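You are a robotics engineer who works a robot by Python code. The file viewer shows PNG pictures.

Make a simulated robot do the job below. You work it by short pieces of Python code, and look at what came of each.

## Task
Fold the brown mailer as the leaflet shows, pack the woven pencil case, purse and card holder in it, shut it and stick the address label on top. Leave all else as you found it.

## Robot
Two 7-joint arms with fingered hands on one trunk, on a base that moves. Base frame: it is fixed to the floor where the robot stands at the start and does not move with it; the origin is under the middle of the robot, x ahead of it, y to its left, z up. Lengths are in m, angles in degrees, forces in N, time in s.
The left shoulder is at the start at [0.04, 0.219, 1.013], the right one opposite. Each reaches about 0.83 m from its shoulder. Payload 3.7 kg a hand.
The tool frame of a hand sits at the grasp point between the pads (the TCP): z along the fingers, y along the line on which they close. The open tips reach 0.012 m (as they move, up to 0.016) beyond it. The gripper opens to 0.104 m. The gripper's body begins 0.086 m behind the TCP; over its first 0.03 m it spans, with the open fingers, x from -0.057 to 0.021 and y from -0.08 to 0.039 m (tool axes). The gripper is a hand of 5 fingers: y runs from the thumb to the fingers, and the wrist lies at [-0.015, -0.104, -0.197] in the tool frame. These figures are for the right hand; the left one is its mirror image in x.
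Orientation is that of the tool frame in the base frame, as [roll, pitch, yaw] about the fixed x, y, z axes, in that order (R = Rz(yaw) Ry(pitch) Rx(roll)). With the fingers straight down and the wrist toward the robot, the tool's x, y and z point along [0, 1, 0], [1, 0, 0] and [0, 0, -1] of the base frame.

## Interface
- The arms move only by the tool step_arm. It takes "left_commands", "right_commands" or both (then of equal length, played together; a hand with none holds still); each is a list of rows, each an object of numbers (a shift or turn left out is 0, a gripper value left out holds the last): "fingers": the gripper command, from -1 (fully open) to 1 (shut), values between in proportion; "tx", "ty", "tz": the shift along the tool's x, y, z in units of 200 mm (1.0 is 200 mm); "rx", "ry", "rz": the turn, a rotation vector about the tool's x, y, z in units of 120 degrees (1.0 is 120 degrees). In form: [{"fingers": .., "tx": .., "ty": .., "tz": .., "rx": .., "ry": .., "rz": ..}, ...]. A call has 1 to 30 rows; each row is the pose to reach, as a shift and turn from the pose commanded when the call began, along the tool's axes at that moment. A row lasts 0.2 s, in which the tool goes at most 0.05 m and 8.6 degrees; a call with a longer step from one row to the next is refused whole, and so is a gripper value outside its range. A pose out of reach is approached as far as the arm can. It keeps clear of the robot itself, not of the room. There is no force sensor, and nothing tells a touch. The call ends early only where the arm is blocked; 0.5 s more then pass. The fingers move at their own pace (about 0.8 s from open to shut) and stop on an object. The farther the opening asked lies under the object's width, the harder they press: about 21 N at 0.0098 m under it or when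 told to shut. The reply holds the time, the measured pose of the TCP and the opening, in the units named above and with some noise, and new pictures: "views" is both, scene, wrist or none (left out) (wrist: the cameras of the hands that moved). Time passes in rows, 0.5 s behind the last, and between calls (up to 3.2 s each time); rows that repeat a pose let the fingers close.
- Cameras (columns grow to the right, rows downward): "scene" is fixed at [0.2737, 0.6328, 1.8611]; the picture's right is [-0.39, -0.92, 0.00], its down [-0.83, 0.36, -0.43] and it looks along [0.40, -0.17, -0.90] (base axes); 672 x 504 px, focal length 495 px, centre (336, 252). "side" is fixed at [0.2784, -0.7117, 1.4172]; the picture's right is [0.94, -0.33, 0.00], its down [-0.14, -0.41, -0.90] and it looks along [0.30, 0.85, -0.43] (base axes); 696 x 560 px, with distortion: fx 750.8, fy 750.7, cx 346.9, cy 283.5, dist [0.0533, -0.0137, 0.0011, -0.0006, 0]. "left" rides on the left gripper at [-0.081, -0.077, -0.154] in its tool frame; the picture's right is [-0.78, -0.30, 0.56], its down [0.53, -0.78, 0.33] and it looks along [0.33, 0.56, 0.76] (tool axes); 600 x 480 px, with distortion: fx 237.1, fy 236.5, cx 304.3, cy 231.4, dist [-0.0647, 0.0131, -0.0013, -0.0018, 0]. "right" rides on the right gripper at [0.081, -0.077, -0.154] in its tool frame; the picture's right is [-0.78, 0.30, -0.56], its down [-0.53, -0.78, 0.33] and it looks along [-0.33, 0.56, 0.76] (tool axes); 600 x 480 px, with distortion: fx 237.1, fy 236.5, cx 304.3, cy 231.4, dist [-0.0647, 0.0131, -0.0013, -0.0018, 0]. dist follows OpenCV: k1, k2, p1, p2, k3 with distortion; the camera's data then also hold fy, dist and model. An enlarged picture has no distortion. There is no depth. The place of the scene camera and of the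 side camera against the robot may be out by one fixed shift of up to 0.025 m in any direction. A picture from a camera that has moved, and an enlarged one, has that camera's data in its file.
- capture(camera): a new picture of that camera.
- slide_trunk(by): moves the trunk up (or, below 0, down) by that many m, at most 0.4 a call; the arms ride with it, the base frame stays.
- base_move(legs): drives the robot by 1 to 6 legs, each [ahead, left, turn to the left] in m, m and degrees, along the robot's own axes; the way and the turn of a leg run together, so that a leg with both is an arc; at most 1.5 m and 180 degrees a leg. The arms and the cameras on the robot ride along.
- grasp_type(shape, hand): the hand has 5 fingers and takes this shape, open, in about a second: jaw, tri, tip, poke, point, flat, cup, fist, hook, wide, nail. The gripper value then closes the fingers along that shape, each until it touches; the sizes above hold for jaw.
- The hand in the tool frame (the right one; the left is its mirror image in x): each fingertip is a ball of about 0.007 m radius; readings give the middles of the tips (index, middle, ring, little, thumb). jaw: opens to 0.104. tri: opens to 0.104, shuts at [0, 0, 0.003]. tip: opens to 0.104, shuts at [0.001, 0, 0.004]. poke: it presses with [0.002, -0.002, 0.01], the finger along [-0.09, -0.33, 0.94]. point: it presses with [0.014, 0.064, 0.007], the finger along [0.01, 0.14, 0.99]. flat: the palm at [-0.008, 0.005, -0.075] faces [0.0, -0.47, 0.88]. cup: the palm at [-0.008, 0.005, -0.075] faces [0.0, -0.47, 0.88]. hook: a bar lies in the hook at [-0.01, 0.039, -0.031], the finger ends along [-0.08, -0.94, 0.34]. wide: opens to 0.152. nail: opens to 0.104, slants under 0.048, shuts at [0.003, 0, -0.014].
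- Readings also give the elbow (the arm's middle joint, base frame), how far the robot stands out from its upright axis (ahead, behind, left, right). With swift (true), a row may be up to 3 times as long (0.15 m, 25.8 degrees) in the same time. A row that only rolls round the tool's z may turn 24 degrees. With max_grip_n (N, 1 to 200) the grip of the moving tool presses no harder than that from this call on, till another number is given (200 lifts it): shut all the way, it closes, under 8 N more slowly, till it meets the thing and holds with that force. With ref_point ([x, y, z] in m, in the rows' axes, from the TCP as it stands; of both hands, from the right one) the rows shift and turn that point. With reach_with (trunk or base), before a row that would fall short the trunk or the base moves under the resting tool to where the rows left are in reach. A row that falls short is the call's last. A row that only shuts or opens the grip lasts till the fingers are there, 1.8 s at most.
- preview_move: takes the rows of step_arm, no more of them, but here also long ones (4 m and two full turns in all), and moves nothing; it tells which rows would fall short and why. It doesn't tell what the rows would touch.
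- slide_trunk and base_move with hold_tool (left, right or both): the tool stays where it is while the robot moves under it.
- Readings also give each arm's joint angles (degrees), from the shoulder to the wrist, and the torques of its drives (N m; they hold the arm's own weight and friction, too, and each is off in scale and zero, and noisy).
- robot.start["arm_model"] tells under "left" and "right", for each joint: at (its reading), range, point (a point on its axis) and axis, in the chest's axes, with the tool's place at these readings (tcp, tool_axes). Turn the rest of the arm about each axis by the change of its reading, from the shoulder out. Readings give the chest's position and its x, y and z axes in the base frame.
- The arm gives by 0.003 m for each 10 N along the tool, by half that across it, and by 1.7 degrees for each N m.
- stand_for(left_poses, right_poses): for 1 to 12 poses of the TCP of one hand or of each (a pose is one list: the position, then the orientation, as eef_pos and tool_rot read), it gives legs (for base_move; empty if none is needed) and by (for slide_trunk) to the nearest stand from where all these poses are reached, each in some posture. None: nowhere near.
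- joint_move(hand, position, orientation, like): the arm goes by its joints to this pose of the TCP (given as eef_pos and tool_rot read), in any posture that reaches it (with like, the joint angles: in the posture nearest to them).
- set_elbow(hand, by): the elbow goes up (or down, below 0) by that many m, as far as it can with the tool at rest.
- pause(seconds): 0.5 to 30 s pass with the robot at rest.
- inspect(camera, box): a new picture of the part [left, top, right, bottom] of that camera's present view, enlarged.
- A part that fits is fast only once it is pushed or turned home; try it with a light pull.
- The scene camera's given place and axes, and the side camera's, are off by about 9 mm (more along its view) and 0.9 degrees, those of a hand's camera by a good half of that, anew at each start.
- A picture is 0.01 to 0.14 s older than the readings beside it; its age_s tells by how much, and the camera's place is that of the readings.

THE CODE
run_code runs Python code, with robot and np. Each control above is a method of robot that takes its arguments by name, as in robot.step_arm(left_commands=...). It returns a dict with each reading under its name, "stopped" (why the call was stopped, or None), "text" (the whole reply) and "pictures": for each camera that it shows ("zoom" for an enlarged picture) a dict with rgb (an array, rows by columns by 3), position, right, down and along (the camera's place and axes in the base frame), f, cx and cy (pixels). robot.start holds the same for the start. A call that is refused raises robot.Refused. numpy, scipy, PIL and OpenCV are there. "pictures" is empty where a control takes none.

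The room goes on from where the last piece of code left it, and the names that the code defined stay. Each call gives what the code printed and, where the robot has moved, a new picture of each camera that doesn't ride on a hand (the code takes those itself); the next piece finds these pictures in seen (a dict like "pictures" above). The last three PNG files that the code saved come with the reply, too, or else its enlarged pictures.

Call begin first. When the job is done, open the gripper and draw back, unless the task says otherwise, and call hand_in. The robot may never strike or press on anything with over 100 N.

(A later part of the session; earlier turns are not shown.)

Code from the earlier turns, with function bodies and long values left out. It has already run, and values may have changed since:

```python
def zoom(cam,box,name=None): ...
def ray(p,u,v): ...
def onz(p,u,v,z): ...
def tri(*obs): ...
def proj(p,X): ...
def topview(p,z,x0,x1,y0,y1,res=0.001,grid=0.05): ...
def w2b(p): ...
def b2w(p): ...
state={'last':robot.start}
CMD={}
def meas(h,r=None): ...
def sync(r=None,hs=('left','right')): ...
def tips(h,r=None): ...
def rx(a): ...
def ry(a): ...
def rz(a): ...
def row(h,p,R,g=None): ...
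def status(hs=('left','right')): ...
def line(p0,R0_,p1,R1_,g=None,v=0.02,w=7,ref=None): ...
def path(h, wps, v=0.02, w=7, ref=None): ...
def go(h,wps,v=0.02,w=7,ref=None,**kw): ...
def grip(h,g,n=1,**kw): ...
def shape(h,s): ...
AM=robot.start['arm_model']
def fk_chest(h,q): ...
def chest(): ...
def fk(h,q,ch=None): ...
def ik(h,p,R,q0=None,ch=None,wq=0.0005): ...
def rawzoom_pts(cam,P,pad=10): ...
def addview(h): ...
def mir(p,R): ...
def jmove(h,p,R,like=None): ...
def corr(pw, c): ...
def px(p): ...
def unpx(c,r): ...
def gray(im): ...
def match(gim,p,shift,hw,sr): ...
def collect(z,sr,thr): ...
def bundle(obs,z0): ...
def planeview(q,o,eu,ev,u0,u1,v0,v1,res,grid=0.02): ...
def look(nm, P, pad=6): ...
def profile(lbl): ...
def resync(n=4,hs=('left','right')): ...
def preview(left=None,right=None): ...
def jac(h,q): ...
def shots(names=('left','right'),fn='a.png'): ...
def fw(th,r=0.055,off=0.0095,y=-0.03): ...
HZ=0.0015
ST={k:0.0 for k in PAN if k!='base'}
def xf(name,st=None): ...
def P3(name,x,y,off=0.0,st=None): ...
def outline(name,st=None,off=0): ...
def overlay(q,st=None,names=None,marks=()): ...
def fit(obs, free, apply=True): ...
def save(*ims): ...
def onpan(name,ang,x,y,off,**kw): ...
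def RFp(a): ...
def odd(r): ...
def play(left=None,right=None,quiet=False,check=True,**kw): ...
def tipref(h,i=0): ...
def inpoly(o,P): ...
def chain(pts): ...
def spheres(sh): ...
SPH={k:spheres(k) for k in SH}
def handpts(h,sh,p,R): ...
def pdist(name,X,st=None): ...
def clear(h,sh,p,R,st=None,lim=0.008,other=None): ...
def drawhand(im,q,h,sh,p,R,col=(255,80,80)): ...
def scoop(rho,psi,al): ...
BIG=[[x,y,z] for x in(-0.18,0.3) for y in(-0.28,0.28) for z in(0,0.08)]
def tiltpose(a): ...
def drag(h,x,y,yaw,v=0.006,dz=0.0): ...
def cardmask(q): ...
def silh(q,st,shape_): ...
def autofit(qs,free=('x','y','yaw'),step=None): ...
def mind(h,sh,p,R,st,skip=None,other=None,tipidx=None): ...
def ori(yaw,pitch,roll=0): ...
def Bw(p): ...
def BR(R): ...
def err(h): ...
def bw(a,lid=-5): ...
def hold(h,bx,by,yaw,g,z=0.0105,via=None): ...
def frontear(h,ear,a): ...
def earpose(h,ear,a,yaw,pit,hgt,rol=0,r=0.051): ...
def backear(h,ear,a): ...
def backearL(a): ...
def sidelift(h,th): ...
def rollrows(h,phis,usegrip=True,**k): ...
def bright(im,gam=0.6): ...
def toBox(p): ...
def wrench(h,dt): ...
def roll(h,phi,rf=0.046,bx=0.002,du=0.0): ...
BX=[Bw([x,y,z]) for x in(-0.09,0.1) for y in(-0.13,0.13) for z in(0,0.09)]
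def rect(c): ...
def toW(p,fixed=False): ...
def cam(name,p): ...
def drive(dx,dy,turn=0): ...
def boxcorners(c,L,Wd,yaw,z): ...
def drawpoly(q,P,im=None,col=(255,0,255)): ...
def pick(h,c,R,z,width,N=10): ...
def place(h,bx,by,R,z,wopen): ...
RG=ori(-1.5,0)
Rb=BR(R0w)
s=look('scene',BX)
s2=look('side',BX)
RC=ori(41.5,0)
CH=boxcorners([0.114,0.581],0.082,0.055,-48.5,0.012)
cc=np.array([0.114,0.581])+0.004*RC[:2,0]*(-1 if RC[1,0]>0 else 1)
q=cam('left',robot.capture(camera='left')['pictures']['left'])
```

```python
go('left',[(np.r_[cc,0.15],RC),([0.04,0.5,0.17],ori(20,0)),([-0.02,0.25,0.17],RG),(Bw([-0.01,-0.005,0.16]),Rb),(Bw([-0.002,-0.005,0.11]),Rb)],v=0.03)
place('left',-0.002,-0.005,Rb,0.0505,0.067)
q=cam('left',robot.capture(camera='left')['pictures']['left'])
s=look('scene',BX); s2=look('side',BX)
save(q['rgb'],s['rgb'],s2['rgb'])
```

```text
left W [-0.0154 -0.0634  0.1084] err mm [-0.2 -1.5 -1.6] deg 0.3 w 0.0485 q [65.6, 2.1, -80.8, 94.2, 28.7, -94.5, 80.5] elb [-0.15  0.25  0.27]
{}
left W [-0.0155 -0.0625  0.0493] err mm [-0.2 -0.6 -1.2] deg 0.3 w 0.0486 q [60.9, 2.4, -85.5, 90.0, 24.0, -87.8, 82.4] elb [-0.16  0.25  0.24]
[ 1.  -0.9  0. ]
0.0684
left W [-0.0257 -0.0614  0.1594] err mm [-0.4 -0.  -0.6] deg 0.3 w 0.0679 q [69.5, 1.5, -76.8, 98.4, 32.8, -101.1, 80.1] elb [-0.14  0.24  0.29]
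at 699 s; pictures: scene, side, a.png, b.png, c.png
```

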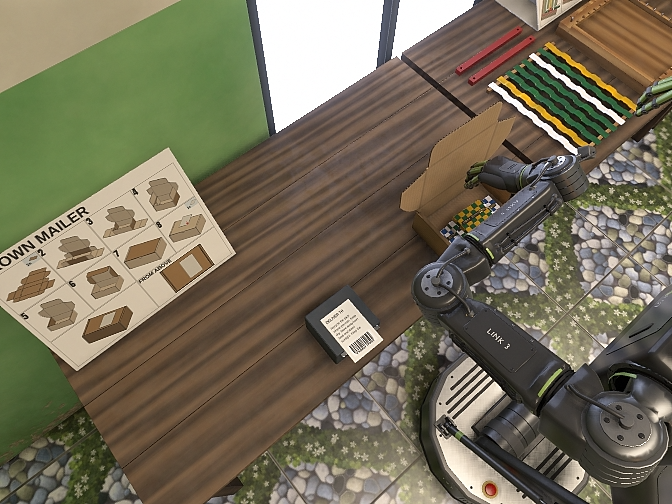

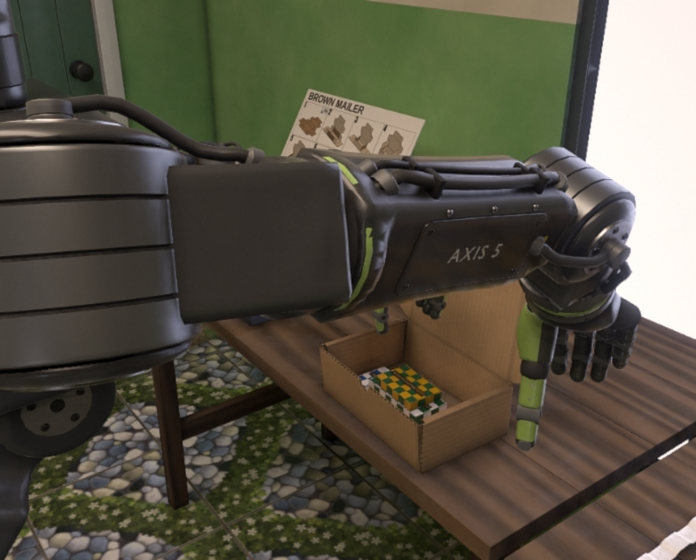

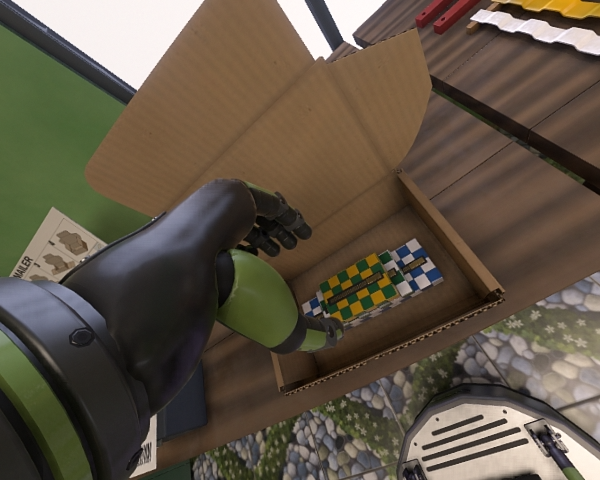

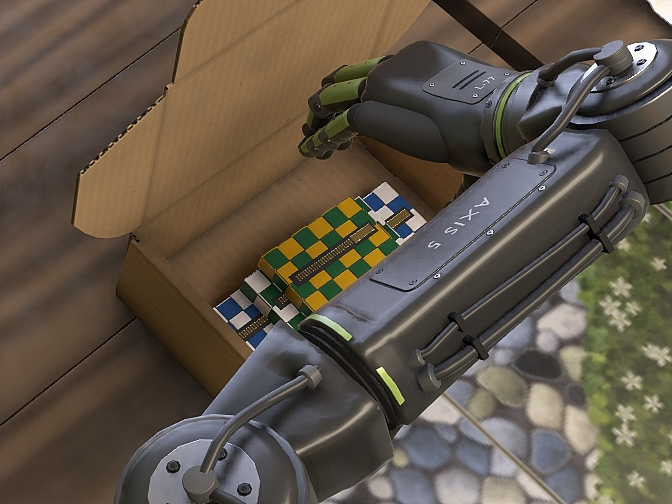

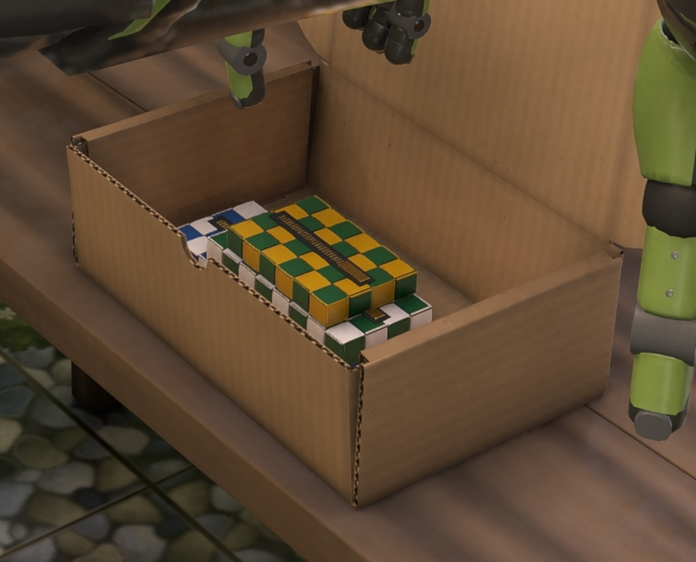

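```python
import time; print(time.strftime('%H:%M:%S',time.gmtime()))
go('left',[([-0.06,0.05,0.2],ori(0,15)),([-0.06,0.26,0.22],ori(-20,25))],v=0.03)
for h in('left','right'): print(h,np.round(AM[h]['range'],0).tolist())
print(chest())
s=look('scene',BIG); s2=look('side',BIG)
q=cam('left',robot.capture(camera='left')['pictures']['left'])
save(overlay(s),overlay(s2),overlay(q))
```

```text
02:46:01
Traceback (most recent call last):
  File "code112", line 2, in <module>
    go('left',[([-0.06,0.05,0.2],ori(0,15)),([-0.06,0.26,0.22],ori(-20,25))],v=0.03)
    ~~^^^^^^^^^^^^^^^^^^^^^^^^^^^^^^^^^^^^^^^^^^^^^^^^^^^^^^^^^^^^^^^^^^^^^^^^^^^^^^
  File "code8", line 78, in go
    return play(**{h:path(h,wps,v,w,ref)},**kw)
  File "code24", line 17, in play
    if 'every row is in reach' not in pv['text']: raise RuntimeError('PREVIEW rows %d-%d of %d: '%(i,j,n)+pv['text'])
                                                  ^^^^^^^^^^^^^^^^^^^^^^^^^^^^^^^^^^^^^^^^^^^^^^^^^^^^^^^^^^^^^^^^^^^
RuntimeError: PREVIEW rows 0-13 of 13: left hand would fall short: row 10, 11, 12, 13 (row 10: joint 4 at its end (1 is at the shoulder); short by 0.026 m and 3.0 degrees; another posture of the arm reaches the last pose; with reach_with the robot looks for a place from which the rows are in reach)
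left fingertips at the last pose, as now bent (base frame): [[0.565, 0.385, 1.013], [0.566, 0.402, 1.013], [0.567, 0.419, 1.017], [0.563, 0.433, 1.028], [0.492, 0.396, 0.979]]
at 701 s; pictures: scene, side
```

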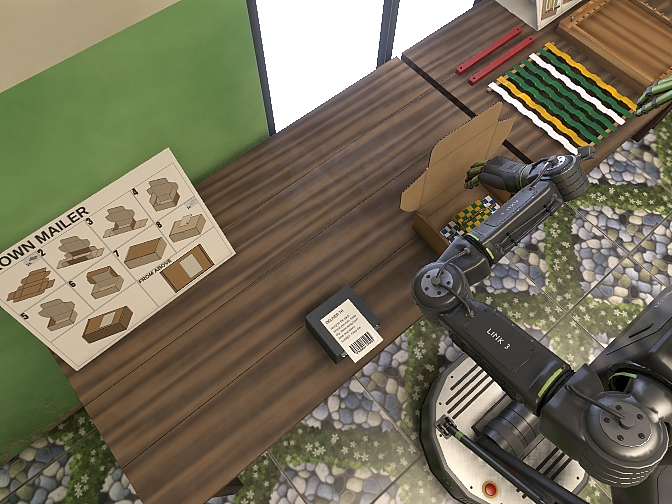

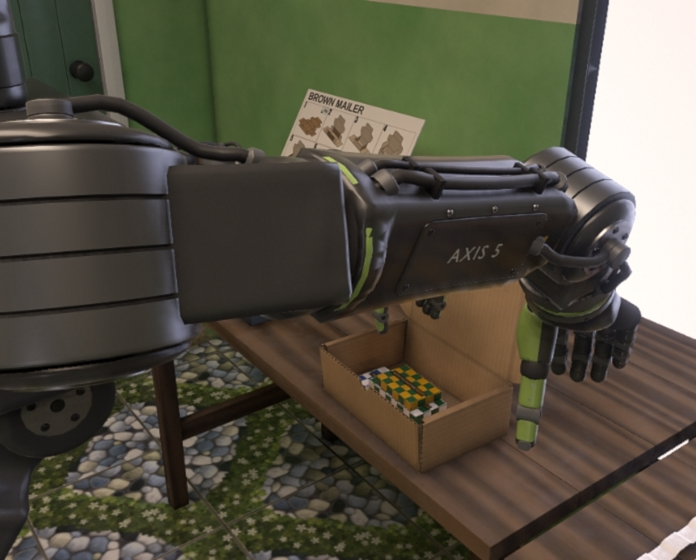

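```python
go('left',[([-0.04,0.05,0.19],ori(0,5)),([0.0,0.28,0.2],ori(-25,10))],v=0.03)
for h in('left','right'): print(h,np.round(AM[h]['range'],0).tolist())
print(chest())
s=look('scene',BIG); s2=look('side',BIG)
q=cam('left',robot.capture(camera='left')['pictures']['left'])
save(overlay(s),overlay(s2),overlay(q))
```

```text
left W [0.0003 0.2791 0.2021] err mm [ 0.3 -0.9  2.1] deg 0.4 w 0.0679 q [65.8, 72.0, -65.8, 121.6, 62.9, -52.0, 29.5] elb [-0.33  0.55  0.36]
left [[-66.0, 170.0], [-23.0, 147.0], [-147.0, 147.0], [2.0, 144.0], [-164.0, 164.0], [-115.0, 115.0], [-172.0, 172.0]]
right [[-66.0, 170.0], [-23.0, 147.0], [-147.0, 147.0], [2.0, 144.0], [-164.0, 164.0], [-115.0, 115.0], [-172.0, 172.0]]
(array([-0.4787,  0.0382,  0.3966]), array([[ 1.    ,  0.0001,  0.0002],
       [-0.0001,  1.    , -0.0001],
       [-0.0002,  0.    ,  1.    ]]))
at 708 s; pictures: scene, side, a.png, b.png, c.png
```

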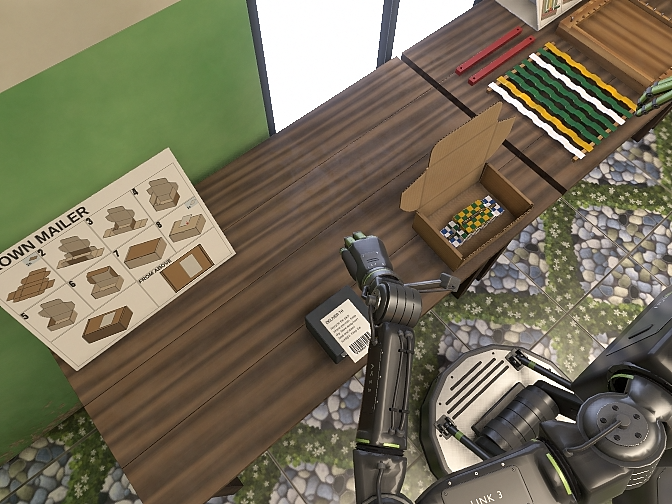

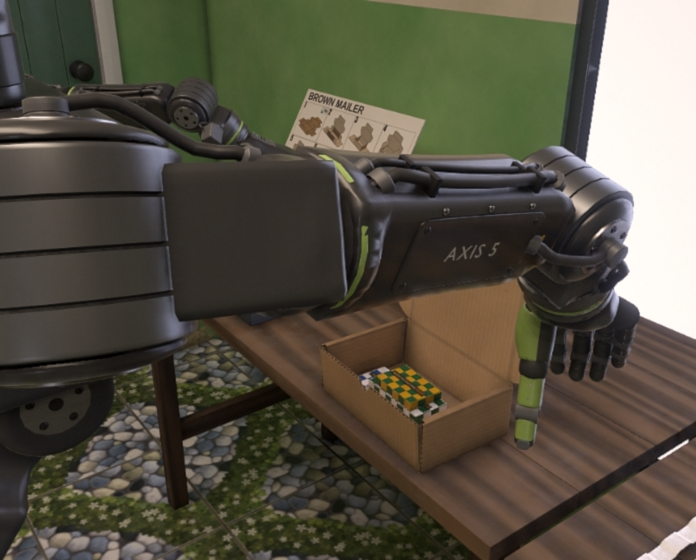

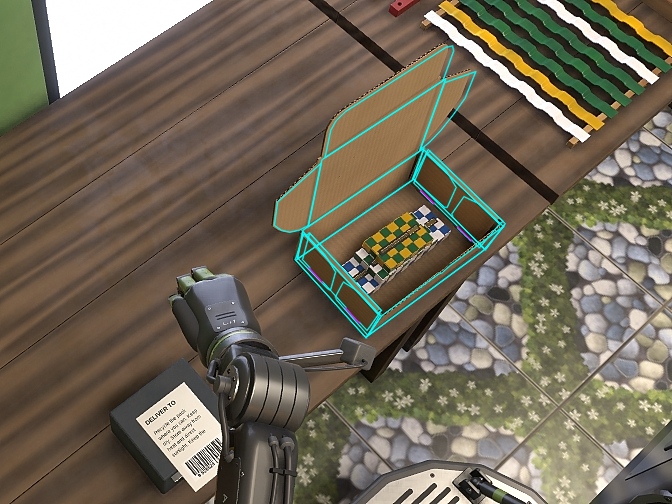

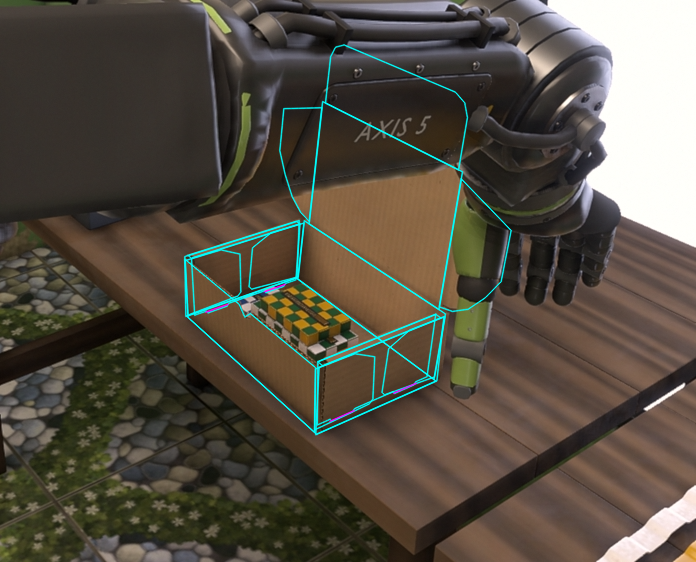

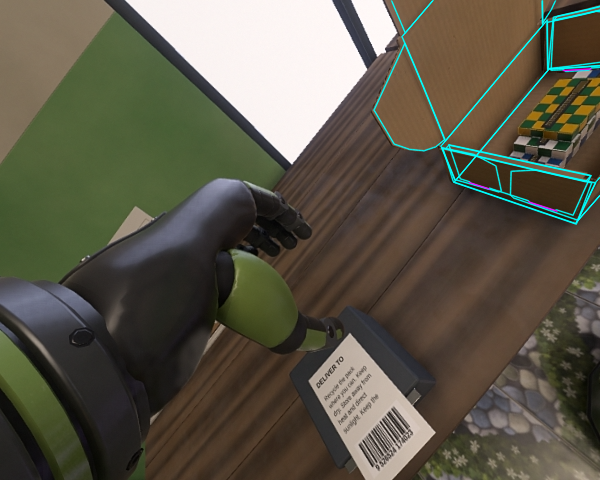

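```python
print(HZ)
def mkch(x,y,z): return (np.array([x,y,z]),np.eye(3))
QR=[35,60,-20,95,110,-75,-55]; QL=[60,60,-65,100,60,-55,35]
def flapR(h,psi,roll=70):
    s=-1 if h=='right' else 1
    return BR(ori(s*psi,0,-s*roll))
def flapP(h,phi,u=0.09,v=0.05,st=None,off=-0.0085):
    s=-1 if h=='right' else 1; n='DR' if h=='right' else 'DL'
    st=dict(st or ST); st[n]=phi
    return P3(n,0.149+u,s*(0.104+v),off,st),st
def TJ(h,i=1):
    t=np.array([[0.006,0.059,0.003],[-0.011,0.059,0.004],[-0.028,0.06,0]][i]); 
    return t*([-1,1,1] if h=='left' else 1)
for ch in (mkch(-0.479,-0.04,0.396),mkch(-0.44,-0.04,0.396),mkch(-0.479,-0.04,0.46)):
    print(ch[0])
    for hA,hB,sy in(('left','right',-1),('right','left',1)):
        pA=P3('T',0.294+0.017,sy*0.045); RA=BR(ori(-sy*0,0))
        q,e,a=ik(hA,pA,RA,[60,30,-70,90,40,-80,50],ch); print(' A',hA,np.round(q),round(e,4),round(a,1))
        for phi,psi in((0,15),(50,25),(100,40)):
            c,st=flapP(hB,phi); R=flapR(hB,psi); p=c-R@TJ(hB)
            q,e,a=ik(hB,p,R,[30,40,-30,90,30,-50,20],ch); print('   B',phi,np.round(q),round(e,4),round(a,1),clear(hB,'jaw-1',p,R,st,0.008,(hA,'jaw1',pA,RA)))
```

```text
0.0015
[-0.479 -0.04   0.396]
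 A left [ 78.   2. -66.  81.  39. -95.  62.] 0.0 0.0
   B 0 [  3.  28.  -2. 117.  56. -45.  55.] 0.0 0.0 {'DR:i': -9, 'DR:l': 6, 'DR:m': 0, 'DR:r': -2}
   B 50 [ -6.  11.   1. 131.  33. -52.  61.] 0.0 0.0 {'DR:i': -4, 'DR:m': 0, 'DR:r': 4}
   B 100 [-13. -18.  -8. 135.  -2. -50.  60.] 0.0 0.0 {'DR:i': -5, 'DR:m': 0, 'DR:r': 8}
 A right [ 77.   7. -66.  84.  38. -98.  66.] 0.0 0.0
   B 0 [ 10.  29.  -9. 112.  60. -44.  52.] 0.0 0.0 {'DL:i': -9, 'DL:l': 6, 'DL:m': -1, 'DL:r': -2}
   B 50 [ -1.  14.  -4. 126.  36. -51.  61.] 0.0 0.0 {'DL:i': -4, 'DL:m': 0, 'DL:r': 4}
   B 100 [-10. -14. -11. 132.   1. -51.  61.] 0.0 0.0 {'DL:i': -5, 'DL:m': -1, 'DL:r': 8}
[-0.44  -0.04   0.396]
 A left [  76.    4.  -66.   90.   39. -100.   67.] 0.0 0.0
   B 0 [ -5.  27.   2. 125.  55. -46.  55.] 0.0 0.0 {'DR:i': -9, 'DR:l': 6, 'DR:m': 0, 'DR:r': -2}
   B 50 [-14.  10.   3. 138.  33. -52.  60.] 0.0 0.0 {'DR:i': -4, 'DR:m': 0, 'DR:r': 4}
   B 100 [-22. -19. -10. 141.  -1. -47.  57.] 0.0 0.0 {'DR:i': -5, 'DR:m': 0, 'DR:r': 8}
 A right [  76.    9.  -65.   94.   38. -104.   70.] 0.0 0.0
   B 0 [  3.  30.  -6. 120.  59. -45.  54.] 0.0 0.0 {'DL:i': -9, 'DL:l': 6, 'DL:m': -1, 'DL:r': -2}
   B 50 [ -8.  14.  -3. 133.  36. -51.  61.] 0.0 0.0 {'DL:i': -4, 'DL:m': 0, 'DL:r': 4}
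   B 100 [-18. -14. -13. 138.   1. -50.  59.] 0.0 0.0 {'DL:i': -5, 'DL:m': -1, 'DL:r': 8}
[-0.479 -0.04   0.46 ]
 A left [ 71.   3. -69.  81.  34. -89.  64.] 0.0 0.0
   B 0 [ -1.  29.  -6. 109.  62. -34.  45.] 0.0 0.0 {'DR:i': -9, 'DR:l': 6, 'DR:m': 0, 'DR:r': -2}
   B 50 [-11.  11.  -0. 122.  37. -39.  53.] 0.0 0.0 {'DR:i': -4, 'DR:m': 0, 'DR:r': 4}
   B 100 [-19. -19.  -4. 126.   8. -36.  50.] 0.0 0.0 {'DR:i': -5, 'DR:m': 0, 'DR:r': 8}
 A right [ 71.   8. -68.  85.  33. -93.  67.] 0.0 0.0
   B 0 [  7.  28. -12. 104.  67. -36.  39.] 0.0 0.0 {'DL:i': -9, 'DL:l': 6, 'DL:m': -1, 'DL:r': -2}
   B 50 [ -6.  15.  -6. 118.  40. -39.  53.] 0.0 0.0 {'DL:i': -4, 'DL:m': 0, 'DL:r': 4}
   B 100 [-15. -15.  -7. 123.   9. -38.  52.] 0.0 0.0 {'DL:i': -5, 'DL:m': -1, 'DL:r': 8}
at 708 s; pictures: none, as the robot has not moved
```

```python
S,lab=SPH['jaw-1']; S=S.copy(); m=np.where(lab=='i')[0]; k=np.linspace(0,1,len(m))
S[m,1]+=(0.0588-S[m[-1],1])*np.minimum(1,k*1.6); SPH['jaw-1']=(S,lab); print(np.round(S[m[-1]],3))
drive(-0.01,-0.075)
status()
def jcheck(h,q1,sh='jaw-1',n=12):
    q0=np.array(state['last'][h+'_joint angles'])
    for t in np.linspace(0,1,n):
        p,R,P=fk(h,q0+(q1-q0)*t); d,w=mind(h,sh,p,R,ST); print(np.round(p,3),round(d,3),w,'elb',np.round(P[3],2))
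Rw=flapR('right',15); pw=np.array([-0.01,-0.40,0.22])
q1,e,a=ik('right',pw,Rw,[3,35,-5,110,56,-45,55]); print(np.round(q1),e,a); jcheck('right',q1)
```

```text
[0.006 0.059 0.003 0.008]
None [] [0.2012, -0.0106, 16.5] [-0.4892 -0.039   0.3952]
left W [-0.0104  0.2046  0.2027] err mm [0. 0. 0.] deg 0.0 w 0.0679 q [65.7, 72.0, -65.7, 121.6, 62.8, -51.8, 29.5] elb [-0.34  0.48  0.35]
right W [-0.1726 -0.4741  0.2696] err mm [0. 0. 0.] deg 0.0 w 0.0955 q [45.4, 122.3, -49.9, 120.2, 126.8, -45.7, -29.2] elb [-0.55 -0.53  0.52]
[  1.  40.  27. 101.  92. -63.  30.] 3.831504168203834e-07 0.0007585307036695638
[-0.174 -0.475  0.268] 0.242 table2:m elb [-0.55 -0.54  0.51]
[-0.143 -0.448  0.267] 0.241 table2:m elb [-0.52 -0.55  0.49]
[-0.115 -0.419  0.267] 0.208 DR:i elb [-0.49 -0.57  0.47]
[-0.091 -0.392  0.268] 0.177 DR:i elb [-0.46 -0.57  0.44]
[-0.071 -0.367  0.271] 0.153 DR:i elb [-0.43 -0.58  0.41]
[-0.053 -0.348  0.274] 0.137 DR:i elb [-0.42 -0.58  0.37]
[-0.038 -0.337  0.277] 0.129 DR:m elb [-0.4  -0.57  0.33]
[-0.025 -0.333  0.278] 0.127 DR:m elb [-0.4  -0.56  0.3 ]
[-0.015 -0.338  0.275] 0.13 DR:m elb [-0.4  -0.54  0.26]
[-0.008 -0.352  0.265] 0.138 DR:m elb [-0.4  -0.52  0.22]
[-0.006 -0.373  0.247] 0.153 DR:i elb [-0.41 -0.5   0.19]
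[-0.01 -0.4   0.22] 0.163 table2:l elb [-0.43 -0.47  0.16]
at 711 s; pictures: scene, side
```

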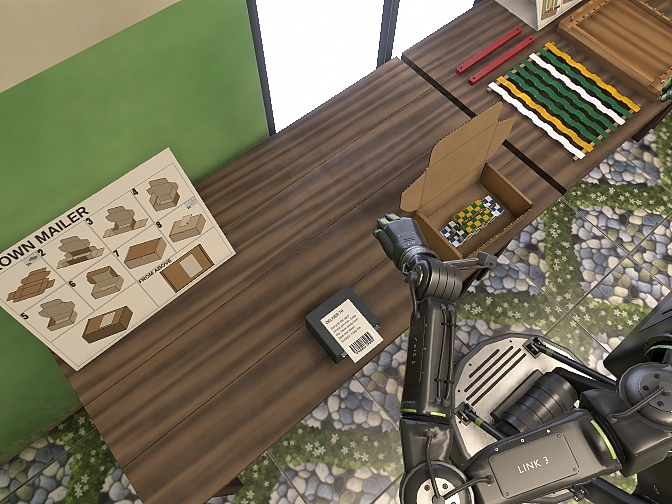

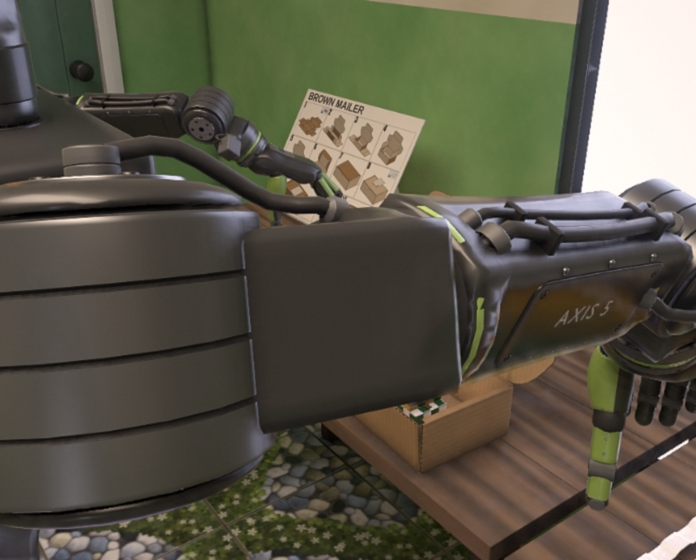

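```python
jmove('right',pw,Rw,like=q1)
RA=BR(ori(0,-2))
pA=P3('T',0.294+0.017,-0.045); print(pA)
go('left',[([0.0,0.2,0.30],ori(-15,5),1-0.045/0.052),([0.03,0.05,0.335],RA),(pA+[0.008,0,0.095],RA)],v=0.025)
s=look('scene',BIG); s2=look('side',BIG)
q=cam('left',robot.capture(camera='left')['pictures']['left']); qr=cam('right',robot.capture(camera='right')['pictures']['right'])
save(overlay(qr),overlay(s2),overlay(q))
```

```text
right W [-0.0098 -0.3994  0.2204] err mm [0.2 0.6 0.4] deg 0.1 w 0.0955 q [-11.2, 58.8, 17.8, 100.5, 112.8, -41.4, 23.2] elb [-0.46 -0.53  0.24]
[ 0.077  -0.107   0.2378]
left W [ 0.0862 -0.1088  0.333 ] err mm [ 1.2 -1.8  0.2] deg 0.3 w 0.0455 q [97.3, 0.4, -72.8, 67.5, 59.0, -91.5, 59.3] elb [-0.13  0.16  0.44]
at 723 s; pictures: scene, side, a.png, b.png, c.png
```

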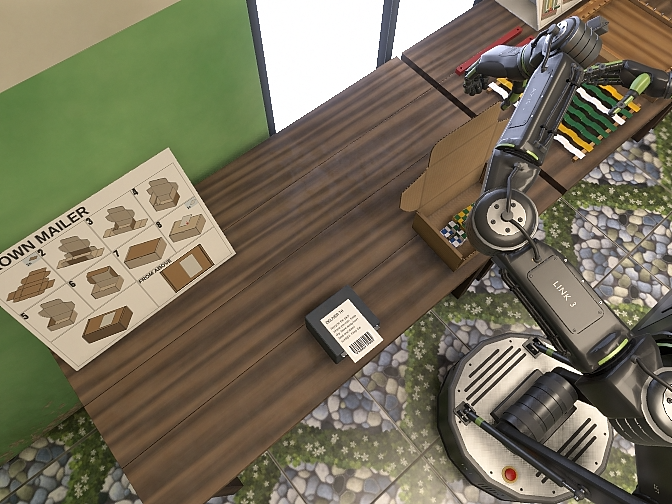

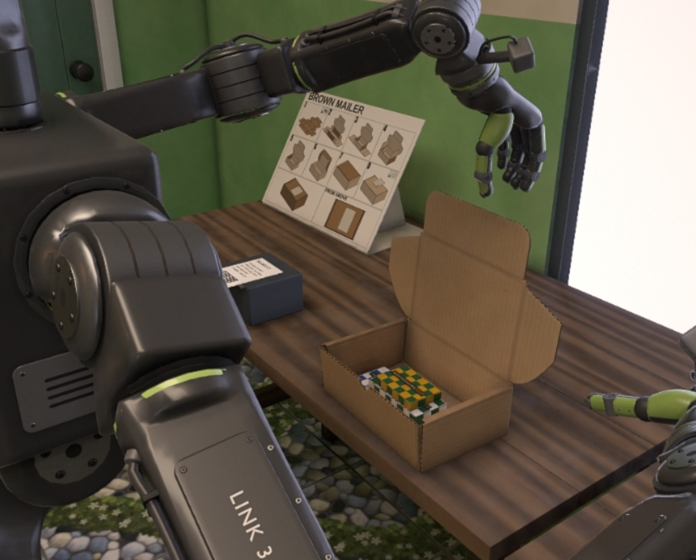

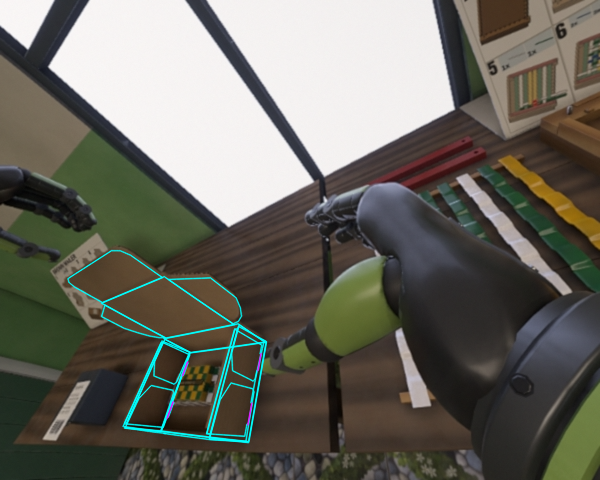

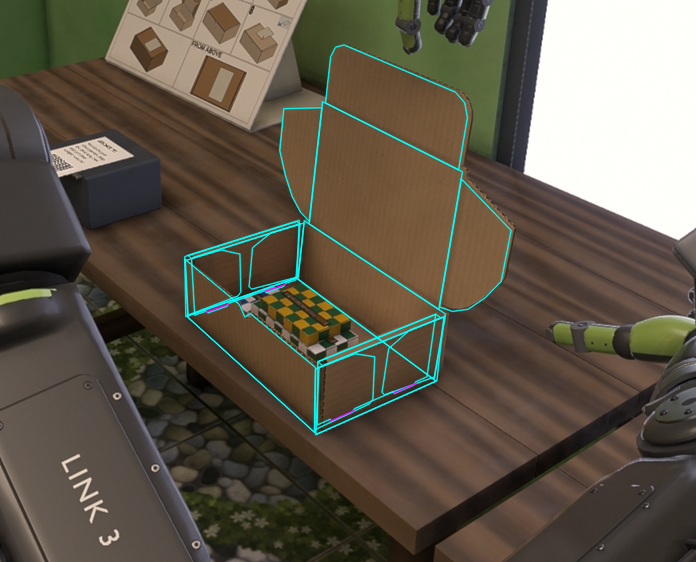

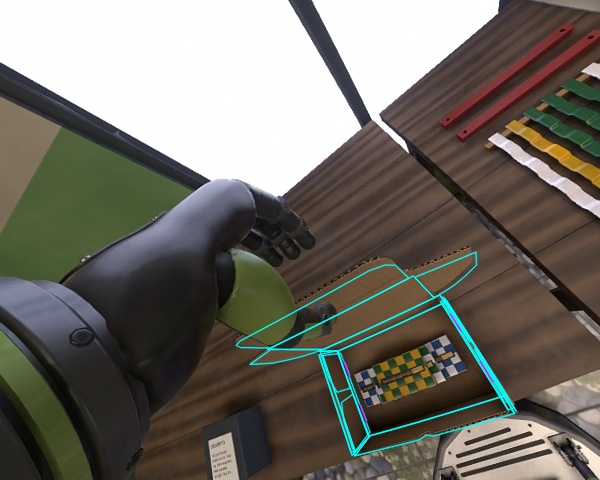

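```python
def allpts(st=None): return np.vstack([outline(n,st) for n in('base','F','B','lid','T','DL','DR')])
A=allpts()
s2=look('side',A,8); ql=look('left',A,10); qr=look('right',A,10)
save(bright(s2['rgb']),bright(ql['rgb']),bright(qr['rgb']))
for nm,q in(('side',s2),('left',ql),('right',qr)):
    print(nm,{k:np.round(proj(q,P3(*k))[0]).tolist() for k in[('base',-0.074,-0.116),('base',0.074,-0.116),('base',-0.074,0.116),('F',-0.1475,-0.113),('F',-0.1475,0.113),('DR',0.264,-0.17),('DL',0.264,0.17),('lid',0.294,-0.104),('lid',0.294,0.104),('T',0.363,-0.08),('T',0.363,0.08)]})
```

```text
side {('base', -0.074, -0.116): [306.0, 547.0], ('base', 0.074, -0.116): [469.0, 475.0], ('base', -0.074, 0.116): [129.0, 386.0], ('F', -0.1475, -0.113): [305.0, 457.0], ('F', -0.1475, 0.113): [127.0, 309.0], ('DR', 0.264, -0.17): [572.0, 269.0], ('DL', 0.264, 0.17): [262.0, 103.0], ('lid', 0.294, -0.104): [505.0, 189.0], ('lid', 0.294, 0.104): [314.0, 94.0], ('T', 0.363, -0.08): [496.0, 81.0], ('T', 0.363, 0.08): [344.0, 16.0]}
left {('base', -0.074, -0.116): [557.0, 319.0], ('base', 0.074, -0.116): [426.0, 126.0], ('base', -0.074, 0.116): [280.0, 392.0], ('F', -0.1475, -0.113): [575.0, 358.0], ('F', -0.1475, 0.113): [253.0, 434.0], ('DR', 0.264, -0.17): [483.0, 32.0], ('DL', 0.264, 0.17): [52.0, 245.0], ('lid', 0.294, -0.104): [359.0, 76.0], ('lid', 0.294, 0.104): [85.0, 215.0], ('T', 0.363, -0.08): [275.0, 66.0], ('T', 0.363, 0.08): [33.0, 199.0]}
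right {('base', -0.074, -0.116): [486.0, 442.0], ('base', 0.074, -0.116): [526.0, 215.0], ('base', -0.074, 0.116): [292.0, 423.0], ('F', -0.1475, -0.113): [397.0, 439.0], ('F', -0.1475, 0.113): [208.0, 419.0], ('DR', 0.264, -0.17): [410.0, 79.0], ('DL', 0.264, 0.17): [166.0, 167.0], ('lid', 0.294, -0.104): [310.0, 77.0], ('lid', 0.294, 0.104): [166.0, 138.0], ('T', 0.363, -0.08): [192.0, 23.0], ('T', 0.363, 0.08): [90.0, 85.0]}
at 726 s; pictures: a.png, b.png, c.png
```

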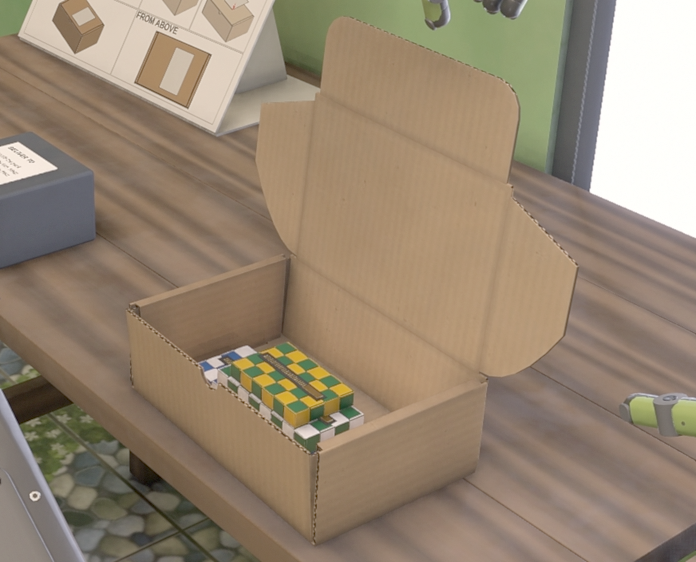

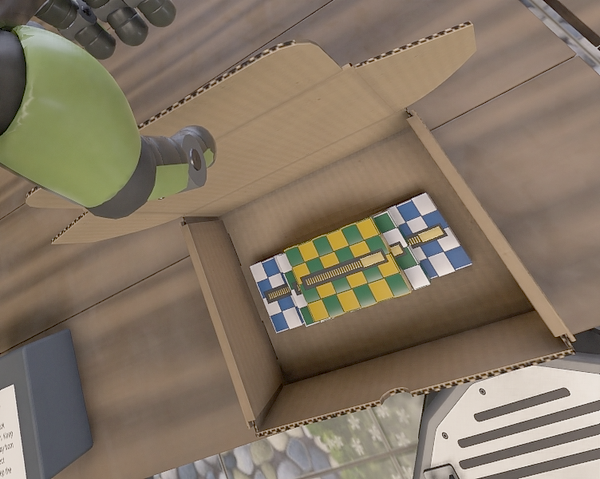

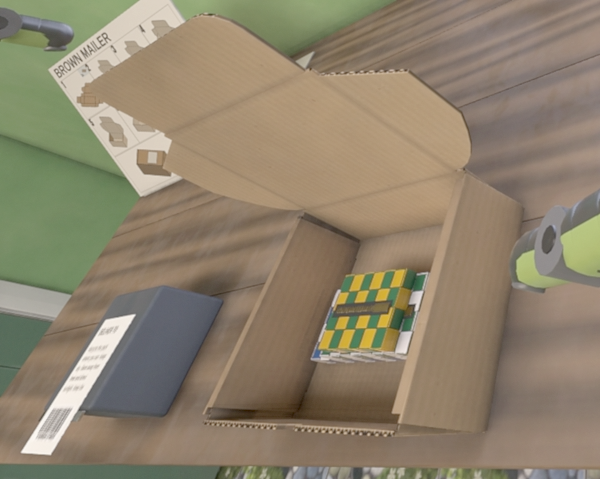

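```python
obs=[(s2,'base',-0.074,-0.116,314,545),(s2,'base',0.074,-0.116,477,470),(s2,'base',-0.074,0.116,133,385),(s2,'F',-0.1475,-0.113,315,455),(s2,'F',-0.1475,0.113,128,308),(s2,'DR',0.264,-0.17,578,266),(s2,'DL',0.264,0.17,261,104),(s2,'T',0.363,-0.08,503,80),(s2,'T',0.363,0.08,343,16),
(ql,'F',-0.1475,-0.113,574,351),(ql,'F',-0.1475,0.113,256,436),(ql,'DR',0.264,-0.17,471,23),(ql,'DL',0.264,0.17,52,242),
(qr,'base',-0.074,-0.116,486,433),(qr,'base',0.074,-0.116,524,207),(qr,'F',-0.1475,-0.113,398,434),(qr,'F',-0.1475,0.113,205,423),(qr,'DR',0.264,-0.17,408,70),(qr,'DL',0.264,0.17,165,167)]
fit(obs,['x','y','yaw','F','B','lid'])
s=look('scene',allpts(),8)
save(overlay(s2),overlay(ql),overlay(qr))
print(P3('B',0.149,0),P3('lid',0.294,0),P3('T',0.363,0))
```

```text
{'x': -0.0095, 'y': -0.0572, 'yaw': -2.0653, 'F': 85.2865, 'B': 85.0028, 'lid': 0.2345} res [ 0.3 -0.2 -3.1  0.7 -1.6  0.9 -5.3  1.5 -1.7  2.4 -0.4 -0.4  0.3 -1.5
 -2.7 -1.7  2.4 -0.8  0.1  0.5 -0.  -0.6 -0.1  0.4 -1.8  2.2  2.5 -2.1
  1.9  1.1  2.5 -1.6  3.2 -1.8  3.7  0.2  0.9 -0.1]
[ 0.071  -0.0601  0.0762] [ 0.083  -0.0606  0.2207] [ 0.0887 -0.0608  0.2895]
at 728 s; pictures: a.png, b.png, c.png
```

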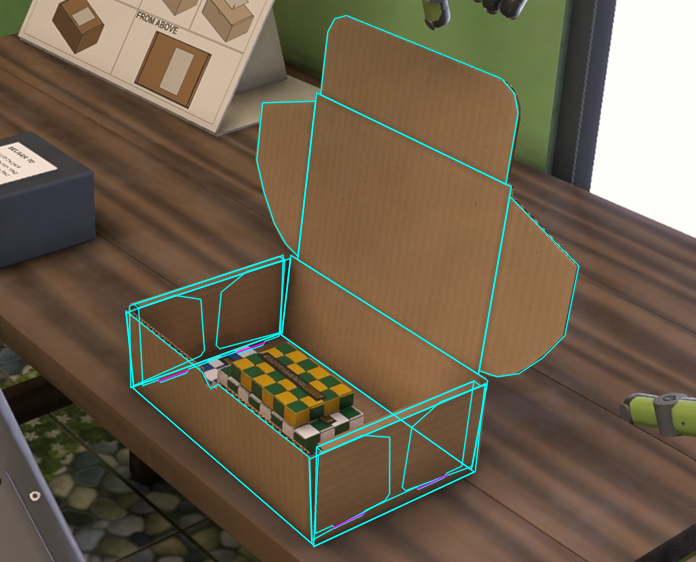

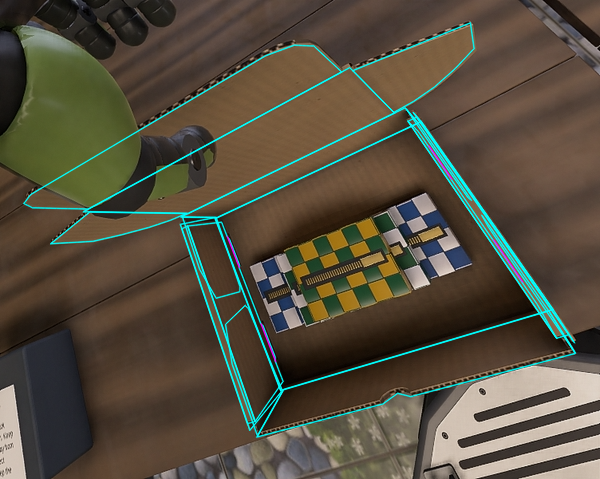

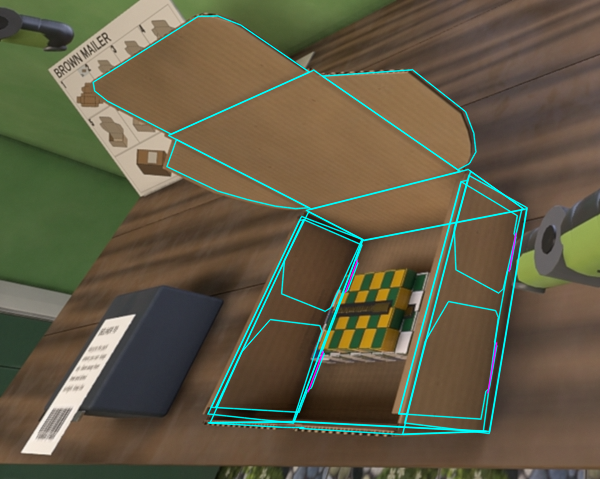

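```python
RA=BR(ori(0,-4))
pA=P3('T',0.294+0.018,-0.045); up=-RA[:,2]; print(pA,up)
go('left',[(pA+up*0.08,RA),(pA+up*0.03,RA)],v=0.012,quiet=True)
go('left',[(pA,RA)],v=0.008)
for w in(0.025,0.012,0.004):
    grip('left',1-w/0.052,quiet=True,max_grip_n=20); print(state['last']['left_grip_width'],np.array(state['last']['left_fingertips'])[:,1])
grip('left',1,n=2); print(np.array(state['last']['left_fingertips']))
tA0=np.array(state['last']['left_joint torques'])
s2=look('side',allpts(),25); ql=cam('left',robot.capture(camera='left')['pictures']['left'])
save(overlay(s2),ql['rgb'])
```

```text
[ 0.0829 -0.1056  0.2387] [ 0.0697 -0.0025  0.9976]
left W [ 0.0838 -0.1079  0.2378] err mm [ 0.9 -2.3 -0.9] deg 0.1 w 0.0455 q [87.6, 1.9, -76.6, 71.6, 53.5, -87.5, 64.1] elb [-0.13  0.17  0.39]
0.0247 [ 0.0186  0.0188  0.0197  0.0221 -0.0194]
0.0135 [ 0.014   0.0128  0.0135  0.0159 -0.0118]
0.0085 [ 0.0081  0.009   0.0082  0.0089 -0.0049]
left W [ 0.0839 -0.1077  0.2383] err mm [ 1.  -2.1 -0.4] deg 0.3 w 0.0048 q [87.6, 2.0, -76.5, 71.6, 53.5, -87.5, 64.0] elb [-0.14  0.17  0.39]
[[-0.0048  0.0081  0.0026]
 [ 0.0111  0.0084  0.0023]
 [ 0.0276  0.0078 -0.0002]
 [ 0.0435  0.0087 -0.0118]
 [-0.0005 -0.0039  0.0006]]
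at 740 s; pictures: scene, side, a.png, b.png
```

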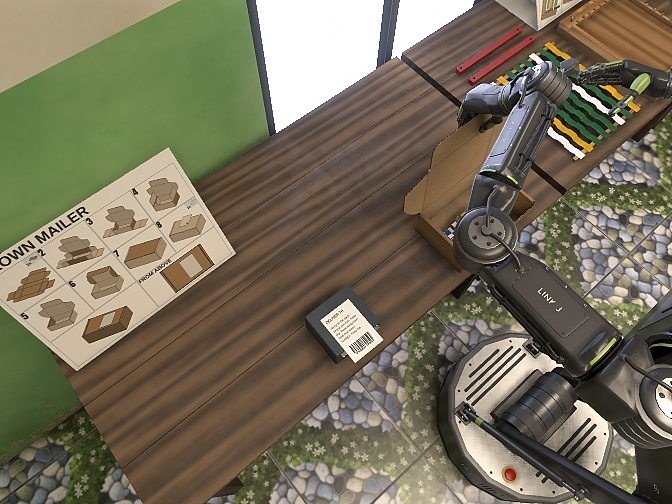

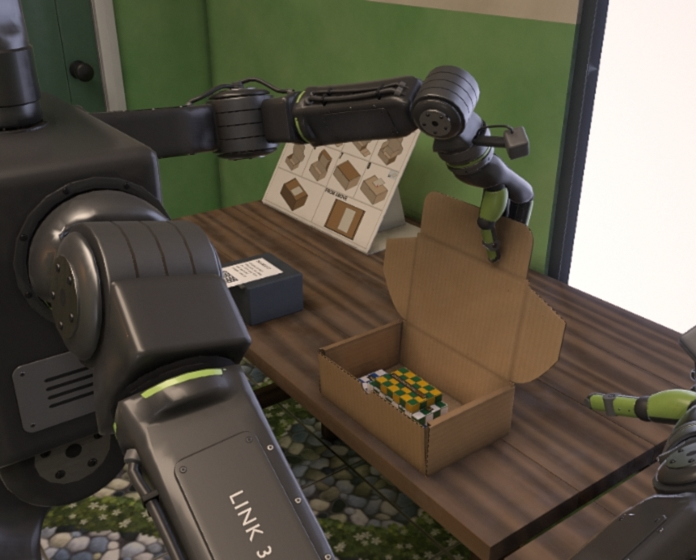

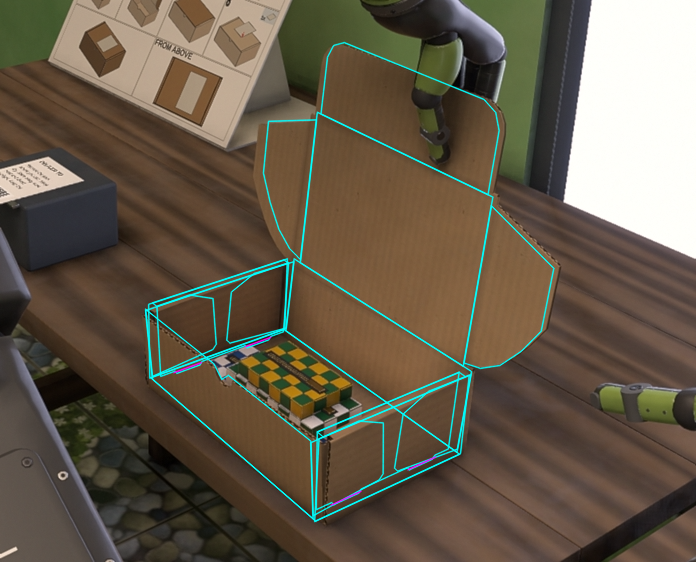

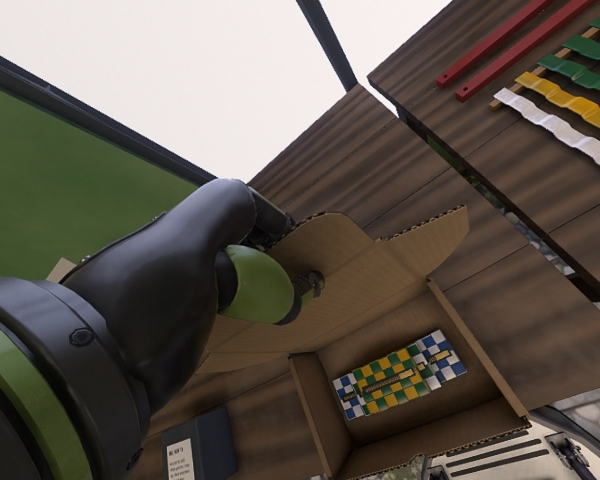

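```python
for d in(0.002,0.004):
    go('left',[(pA-up*d,RA)],v=0.002,quiet=True); grip('left',1)
    print(np.round(wrench('left',np.array(state['last']['left_joint torques'])-tA0),2))
A=allpts()
s2=look('side',A,15); ql=look('left',A,10); qr=look('right',A,10)
autofit([s2,qr],('x','y','yaw'))
save(overlay(s2),overlay(ql),overlay(qr))
```

```text
left W [ 0.084  -0.1078  0.2381] err mm [ 1.3 -2.2  1.4] deg 0.2 w 0.0047 q [87.5, 2.0, -76.5, 71.6, 53.4, -87.4, 64.0] elb [-0.14  0.17  0.39]
[ 0.89 -0.27 -2.15  0.03  0.39 -0.05]
left W [ 0.0839 -0.108   0.2377] err mm [ 1.3 -2.4  3. ] deg 0.2 w 0.0052 q [87.4, 2.0, -76.6, 71.7, 53.2, -87.3, 64.1] elb [-0.13  0.17  0.38]
[ 1.52 -1.63 -5.17  0.38  0.57  0.12]
{'x': 0.1884, 'y': 0.0252, 'yaw': -40.6646}
at 746 s; pictures: scene, side, a.png, b.png, c.png
```

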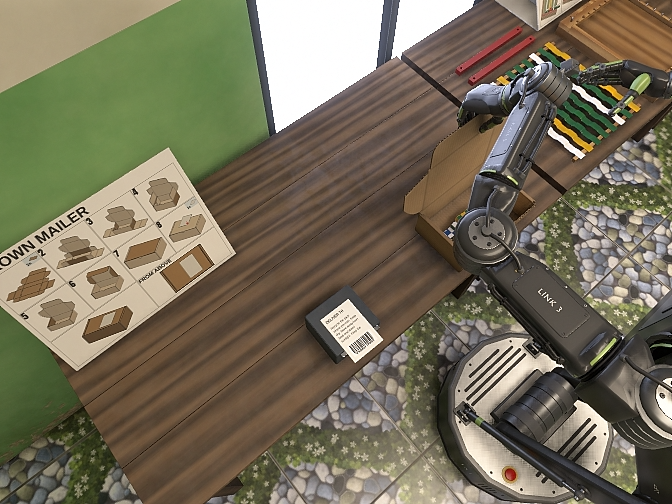

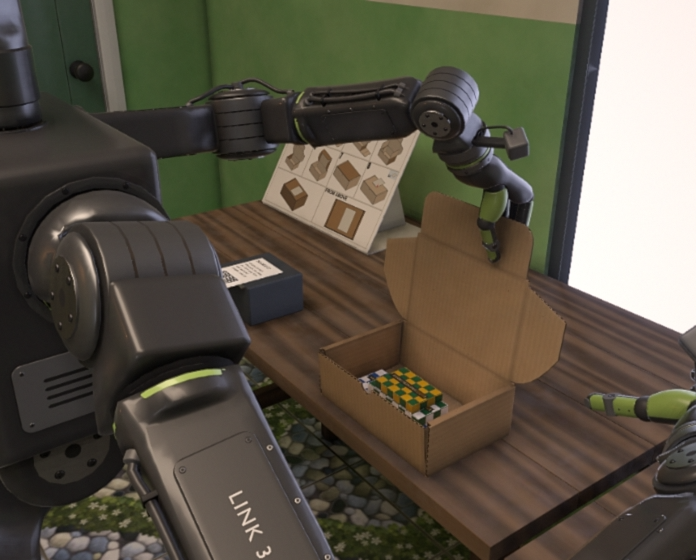

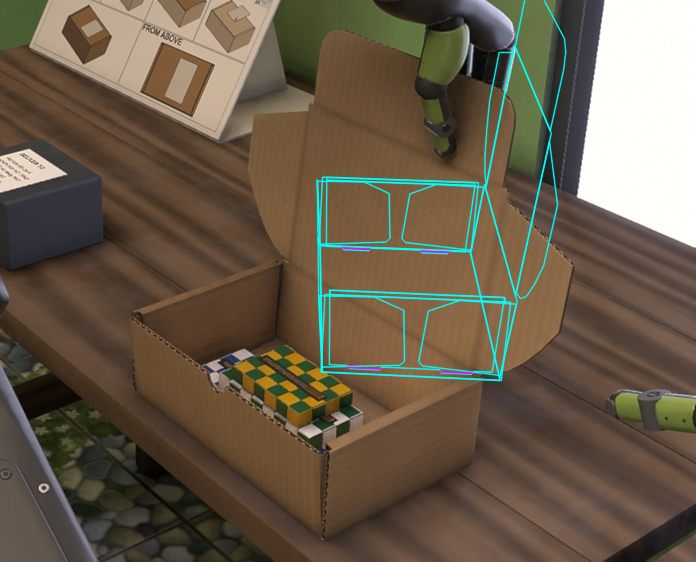

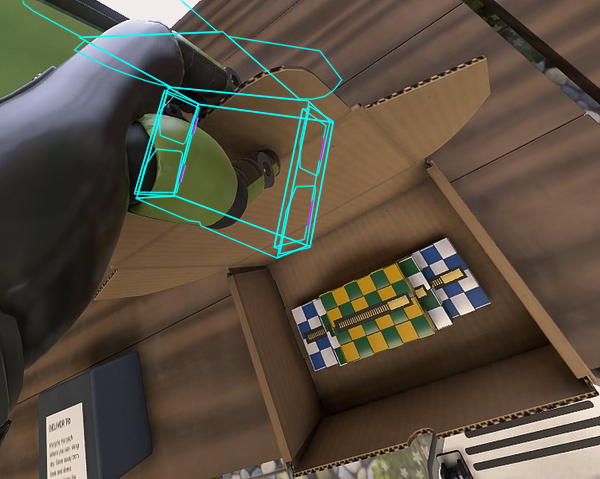

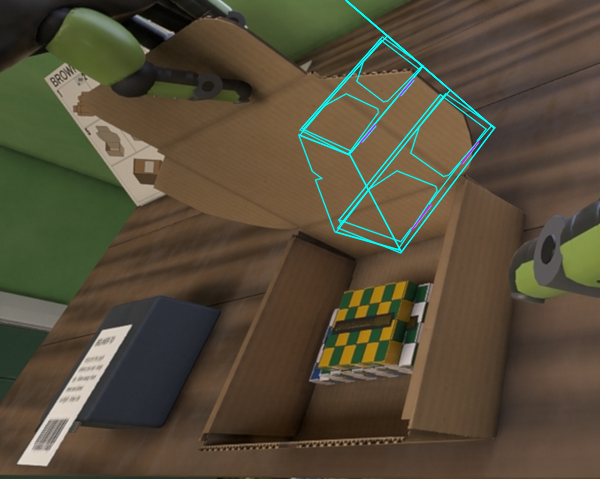

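```python
ST.update(x=-0.0095,y=-0.06,yaw=1.0)
obs=[(s2,'base',-0.074,-0.116,325,538),(s2,'base',0.074,-0.116,471,462),(s2,'base',-0.074,0.116,135,388),(s2,'F',-0.1475,-0.113,326,448),(s2,'F',-0.1475,0.113,132,315),(s2,'DR',0.264,-0.17,573,264),(s2,'DL',0.264,0.17,253,115),(s2,'T',0.363,0.08,336,31),
(ql,'F',-0.1475,-0.113,596,389),(ql,'F',-0.1475,0.113,292,474),(ql,'DR',0.264,-0.17,486,58),
(qr,'base',-0.074,-0.116,495,437),(qr,'base',0.074,-0.116,524,211),(qr,'F',-0.1475,-0.113,409,439),(qr,'F',-0.1475,0.113,202,448),(qr,'DR',0.264,-0.17,410,70),(qr,'DL',0.264,0.17,155,186)]
fit(obs,['x','y','yaw','F','B','lid'])
def TJ(h,i=1):
    t=np.array([[0.006,0.059,0.003],[-0.0115,0.0587,0.0035],[-0.027,0.059,0]][i]); 
    return t*([-1,1,1] if h=='left' else 1)
def flapwp(h,phi,u=0.092,v=0.05):
    c,st=flapP(h,phi,u,v); return c,flapR(h,8+0.32*phi,75),st
for phi in(0,30,60,95):
    c,R,st=flapwp('right',phi); p=c-R@TJ('right'); print(phi,np.round(c,3),clear('right','jaw-1',p,R,st,0.008,('left','jaw1',*CMD['left'])),np.round(ik('right',p,R)[0]))
```

```text
{'x': -0.0117, 'y': -0.062, 'yaw': 0.7524, 'F': 85.2527, 'B': 83.7987, 'lid': 2.1455} res [-0.3  1.4 -0.5  0.9  0.3  2.2 -5.3  6.8 -1.4  2.4 -0.8  0.9 -0.  -1.4
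 -0.1 -2.3 -2.5  2.4 -0.5  0.3 -2.4  2.3  2.8 -1.9  2.7  2.5  1.8 -3.1
  3.  -2.2  3.8  0.8  0.4  1.2]
0 [ 0.087 -0.215  0.167] {'DR:i': -9, 'DR:l': 5, 'DR:m': 0, 'DR:r': 0} [ 12.  39. -10. 103.  89. -39.  35.]
30 [ 0.061 -0.213  0.169] {'DR:i': -4, 'DR:m': 0, 'DR:r': 2} [  1.  28.  -1. 117.  63. -42.  51.]
60 [ 0.04  -0.198  0.171] {'DR:i': -3, 'DR:m': -1, 'DR:r': 4} [ -4.   8.   4. 127.  40. -50.  54.]
95 [ 0.028 -0.17   0.171] {'DR:i': -4, 'DR:m': -1, 'DR:r': 6} [-10. -19.   2. 132.  19. -50.  46.]
at 746 s; pictures: none, as the robot has not moved
```

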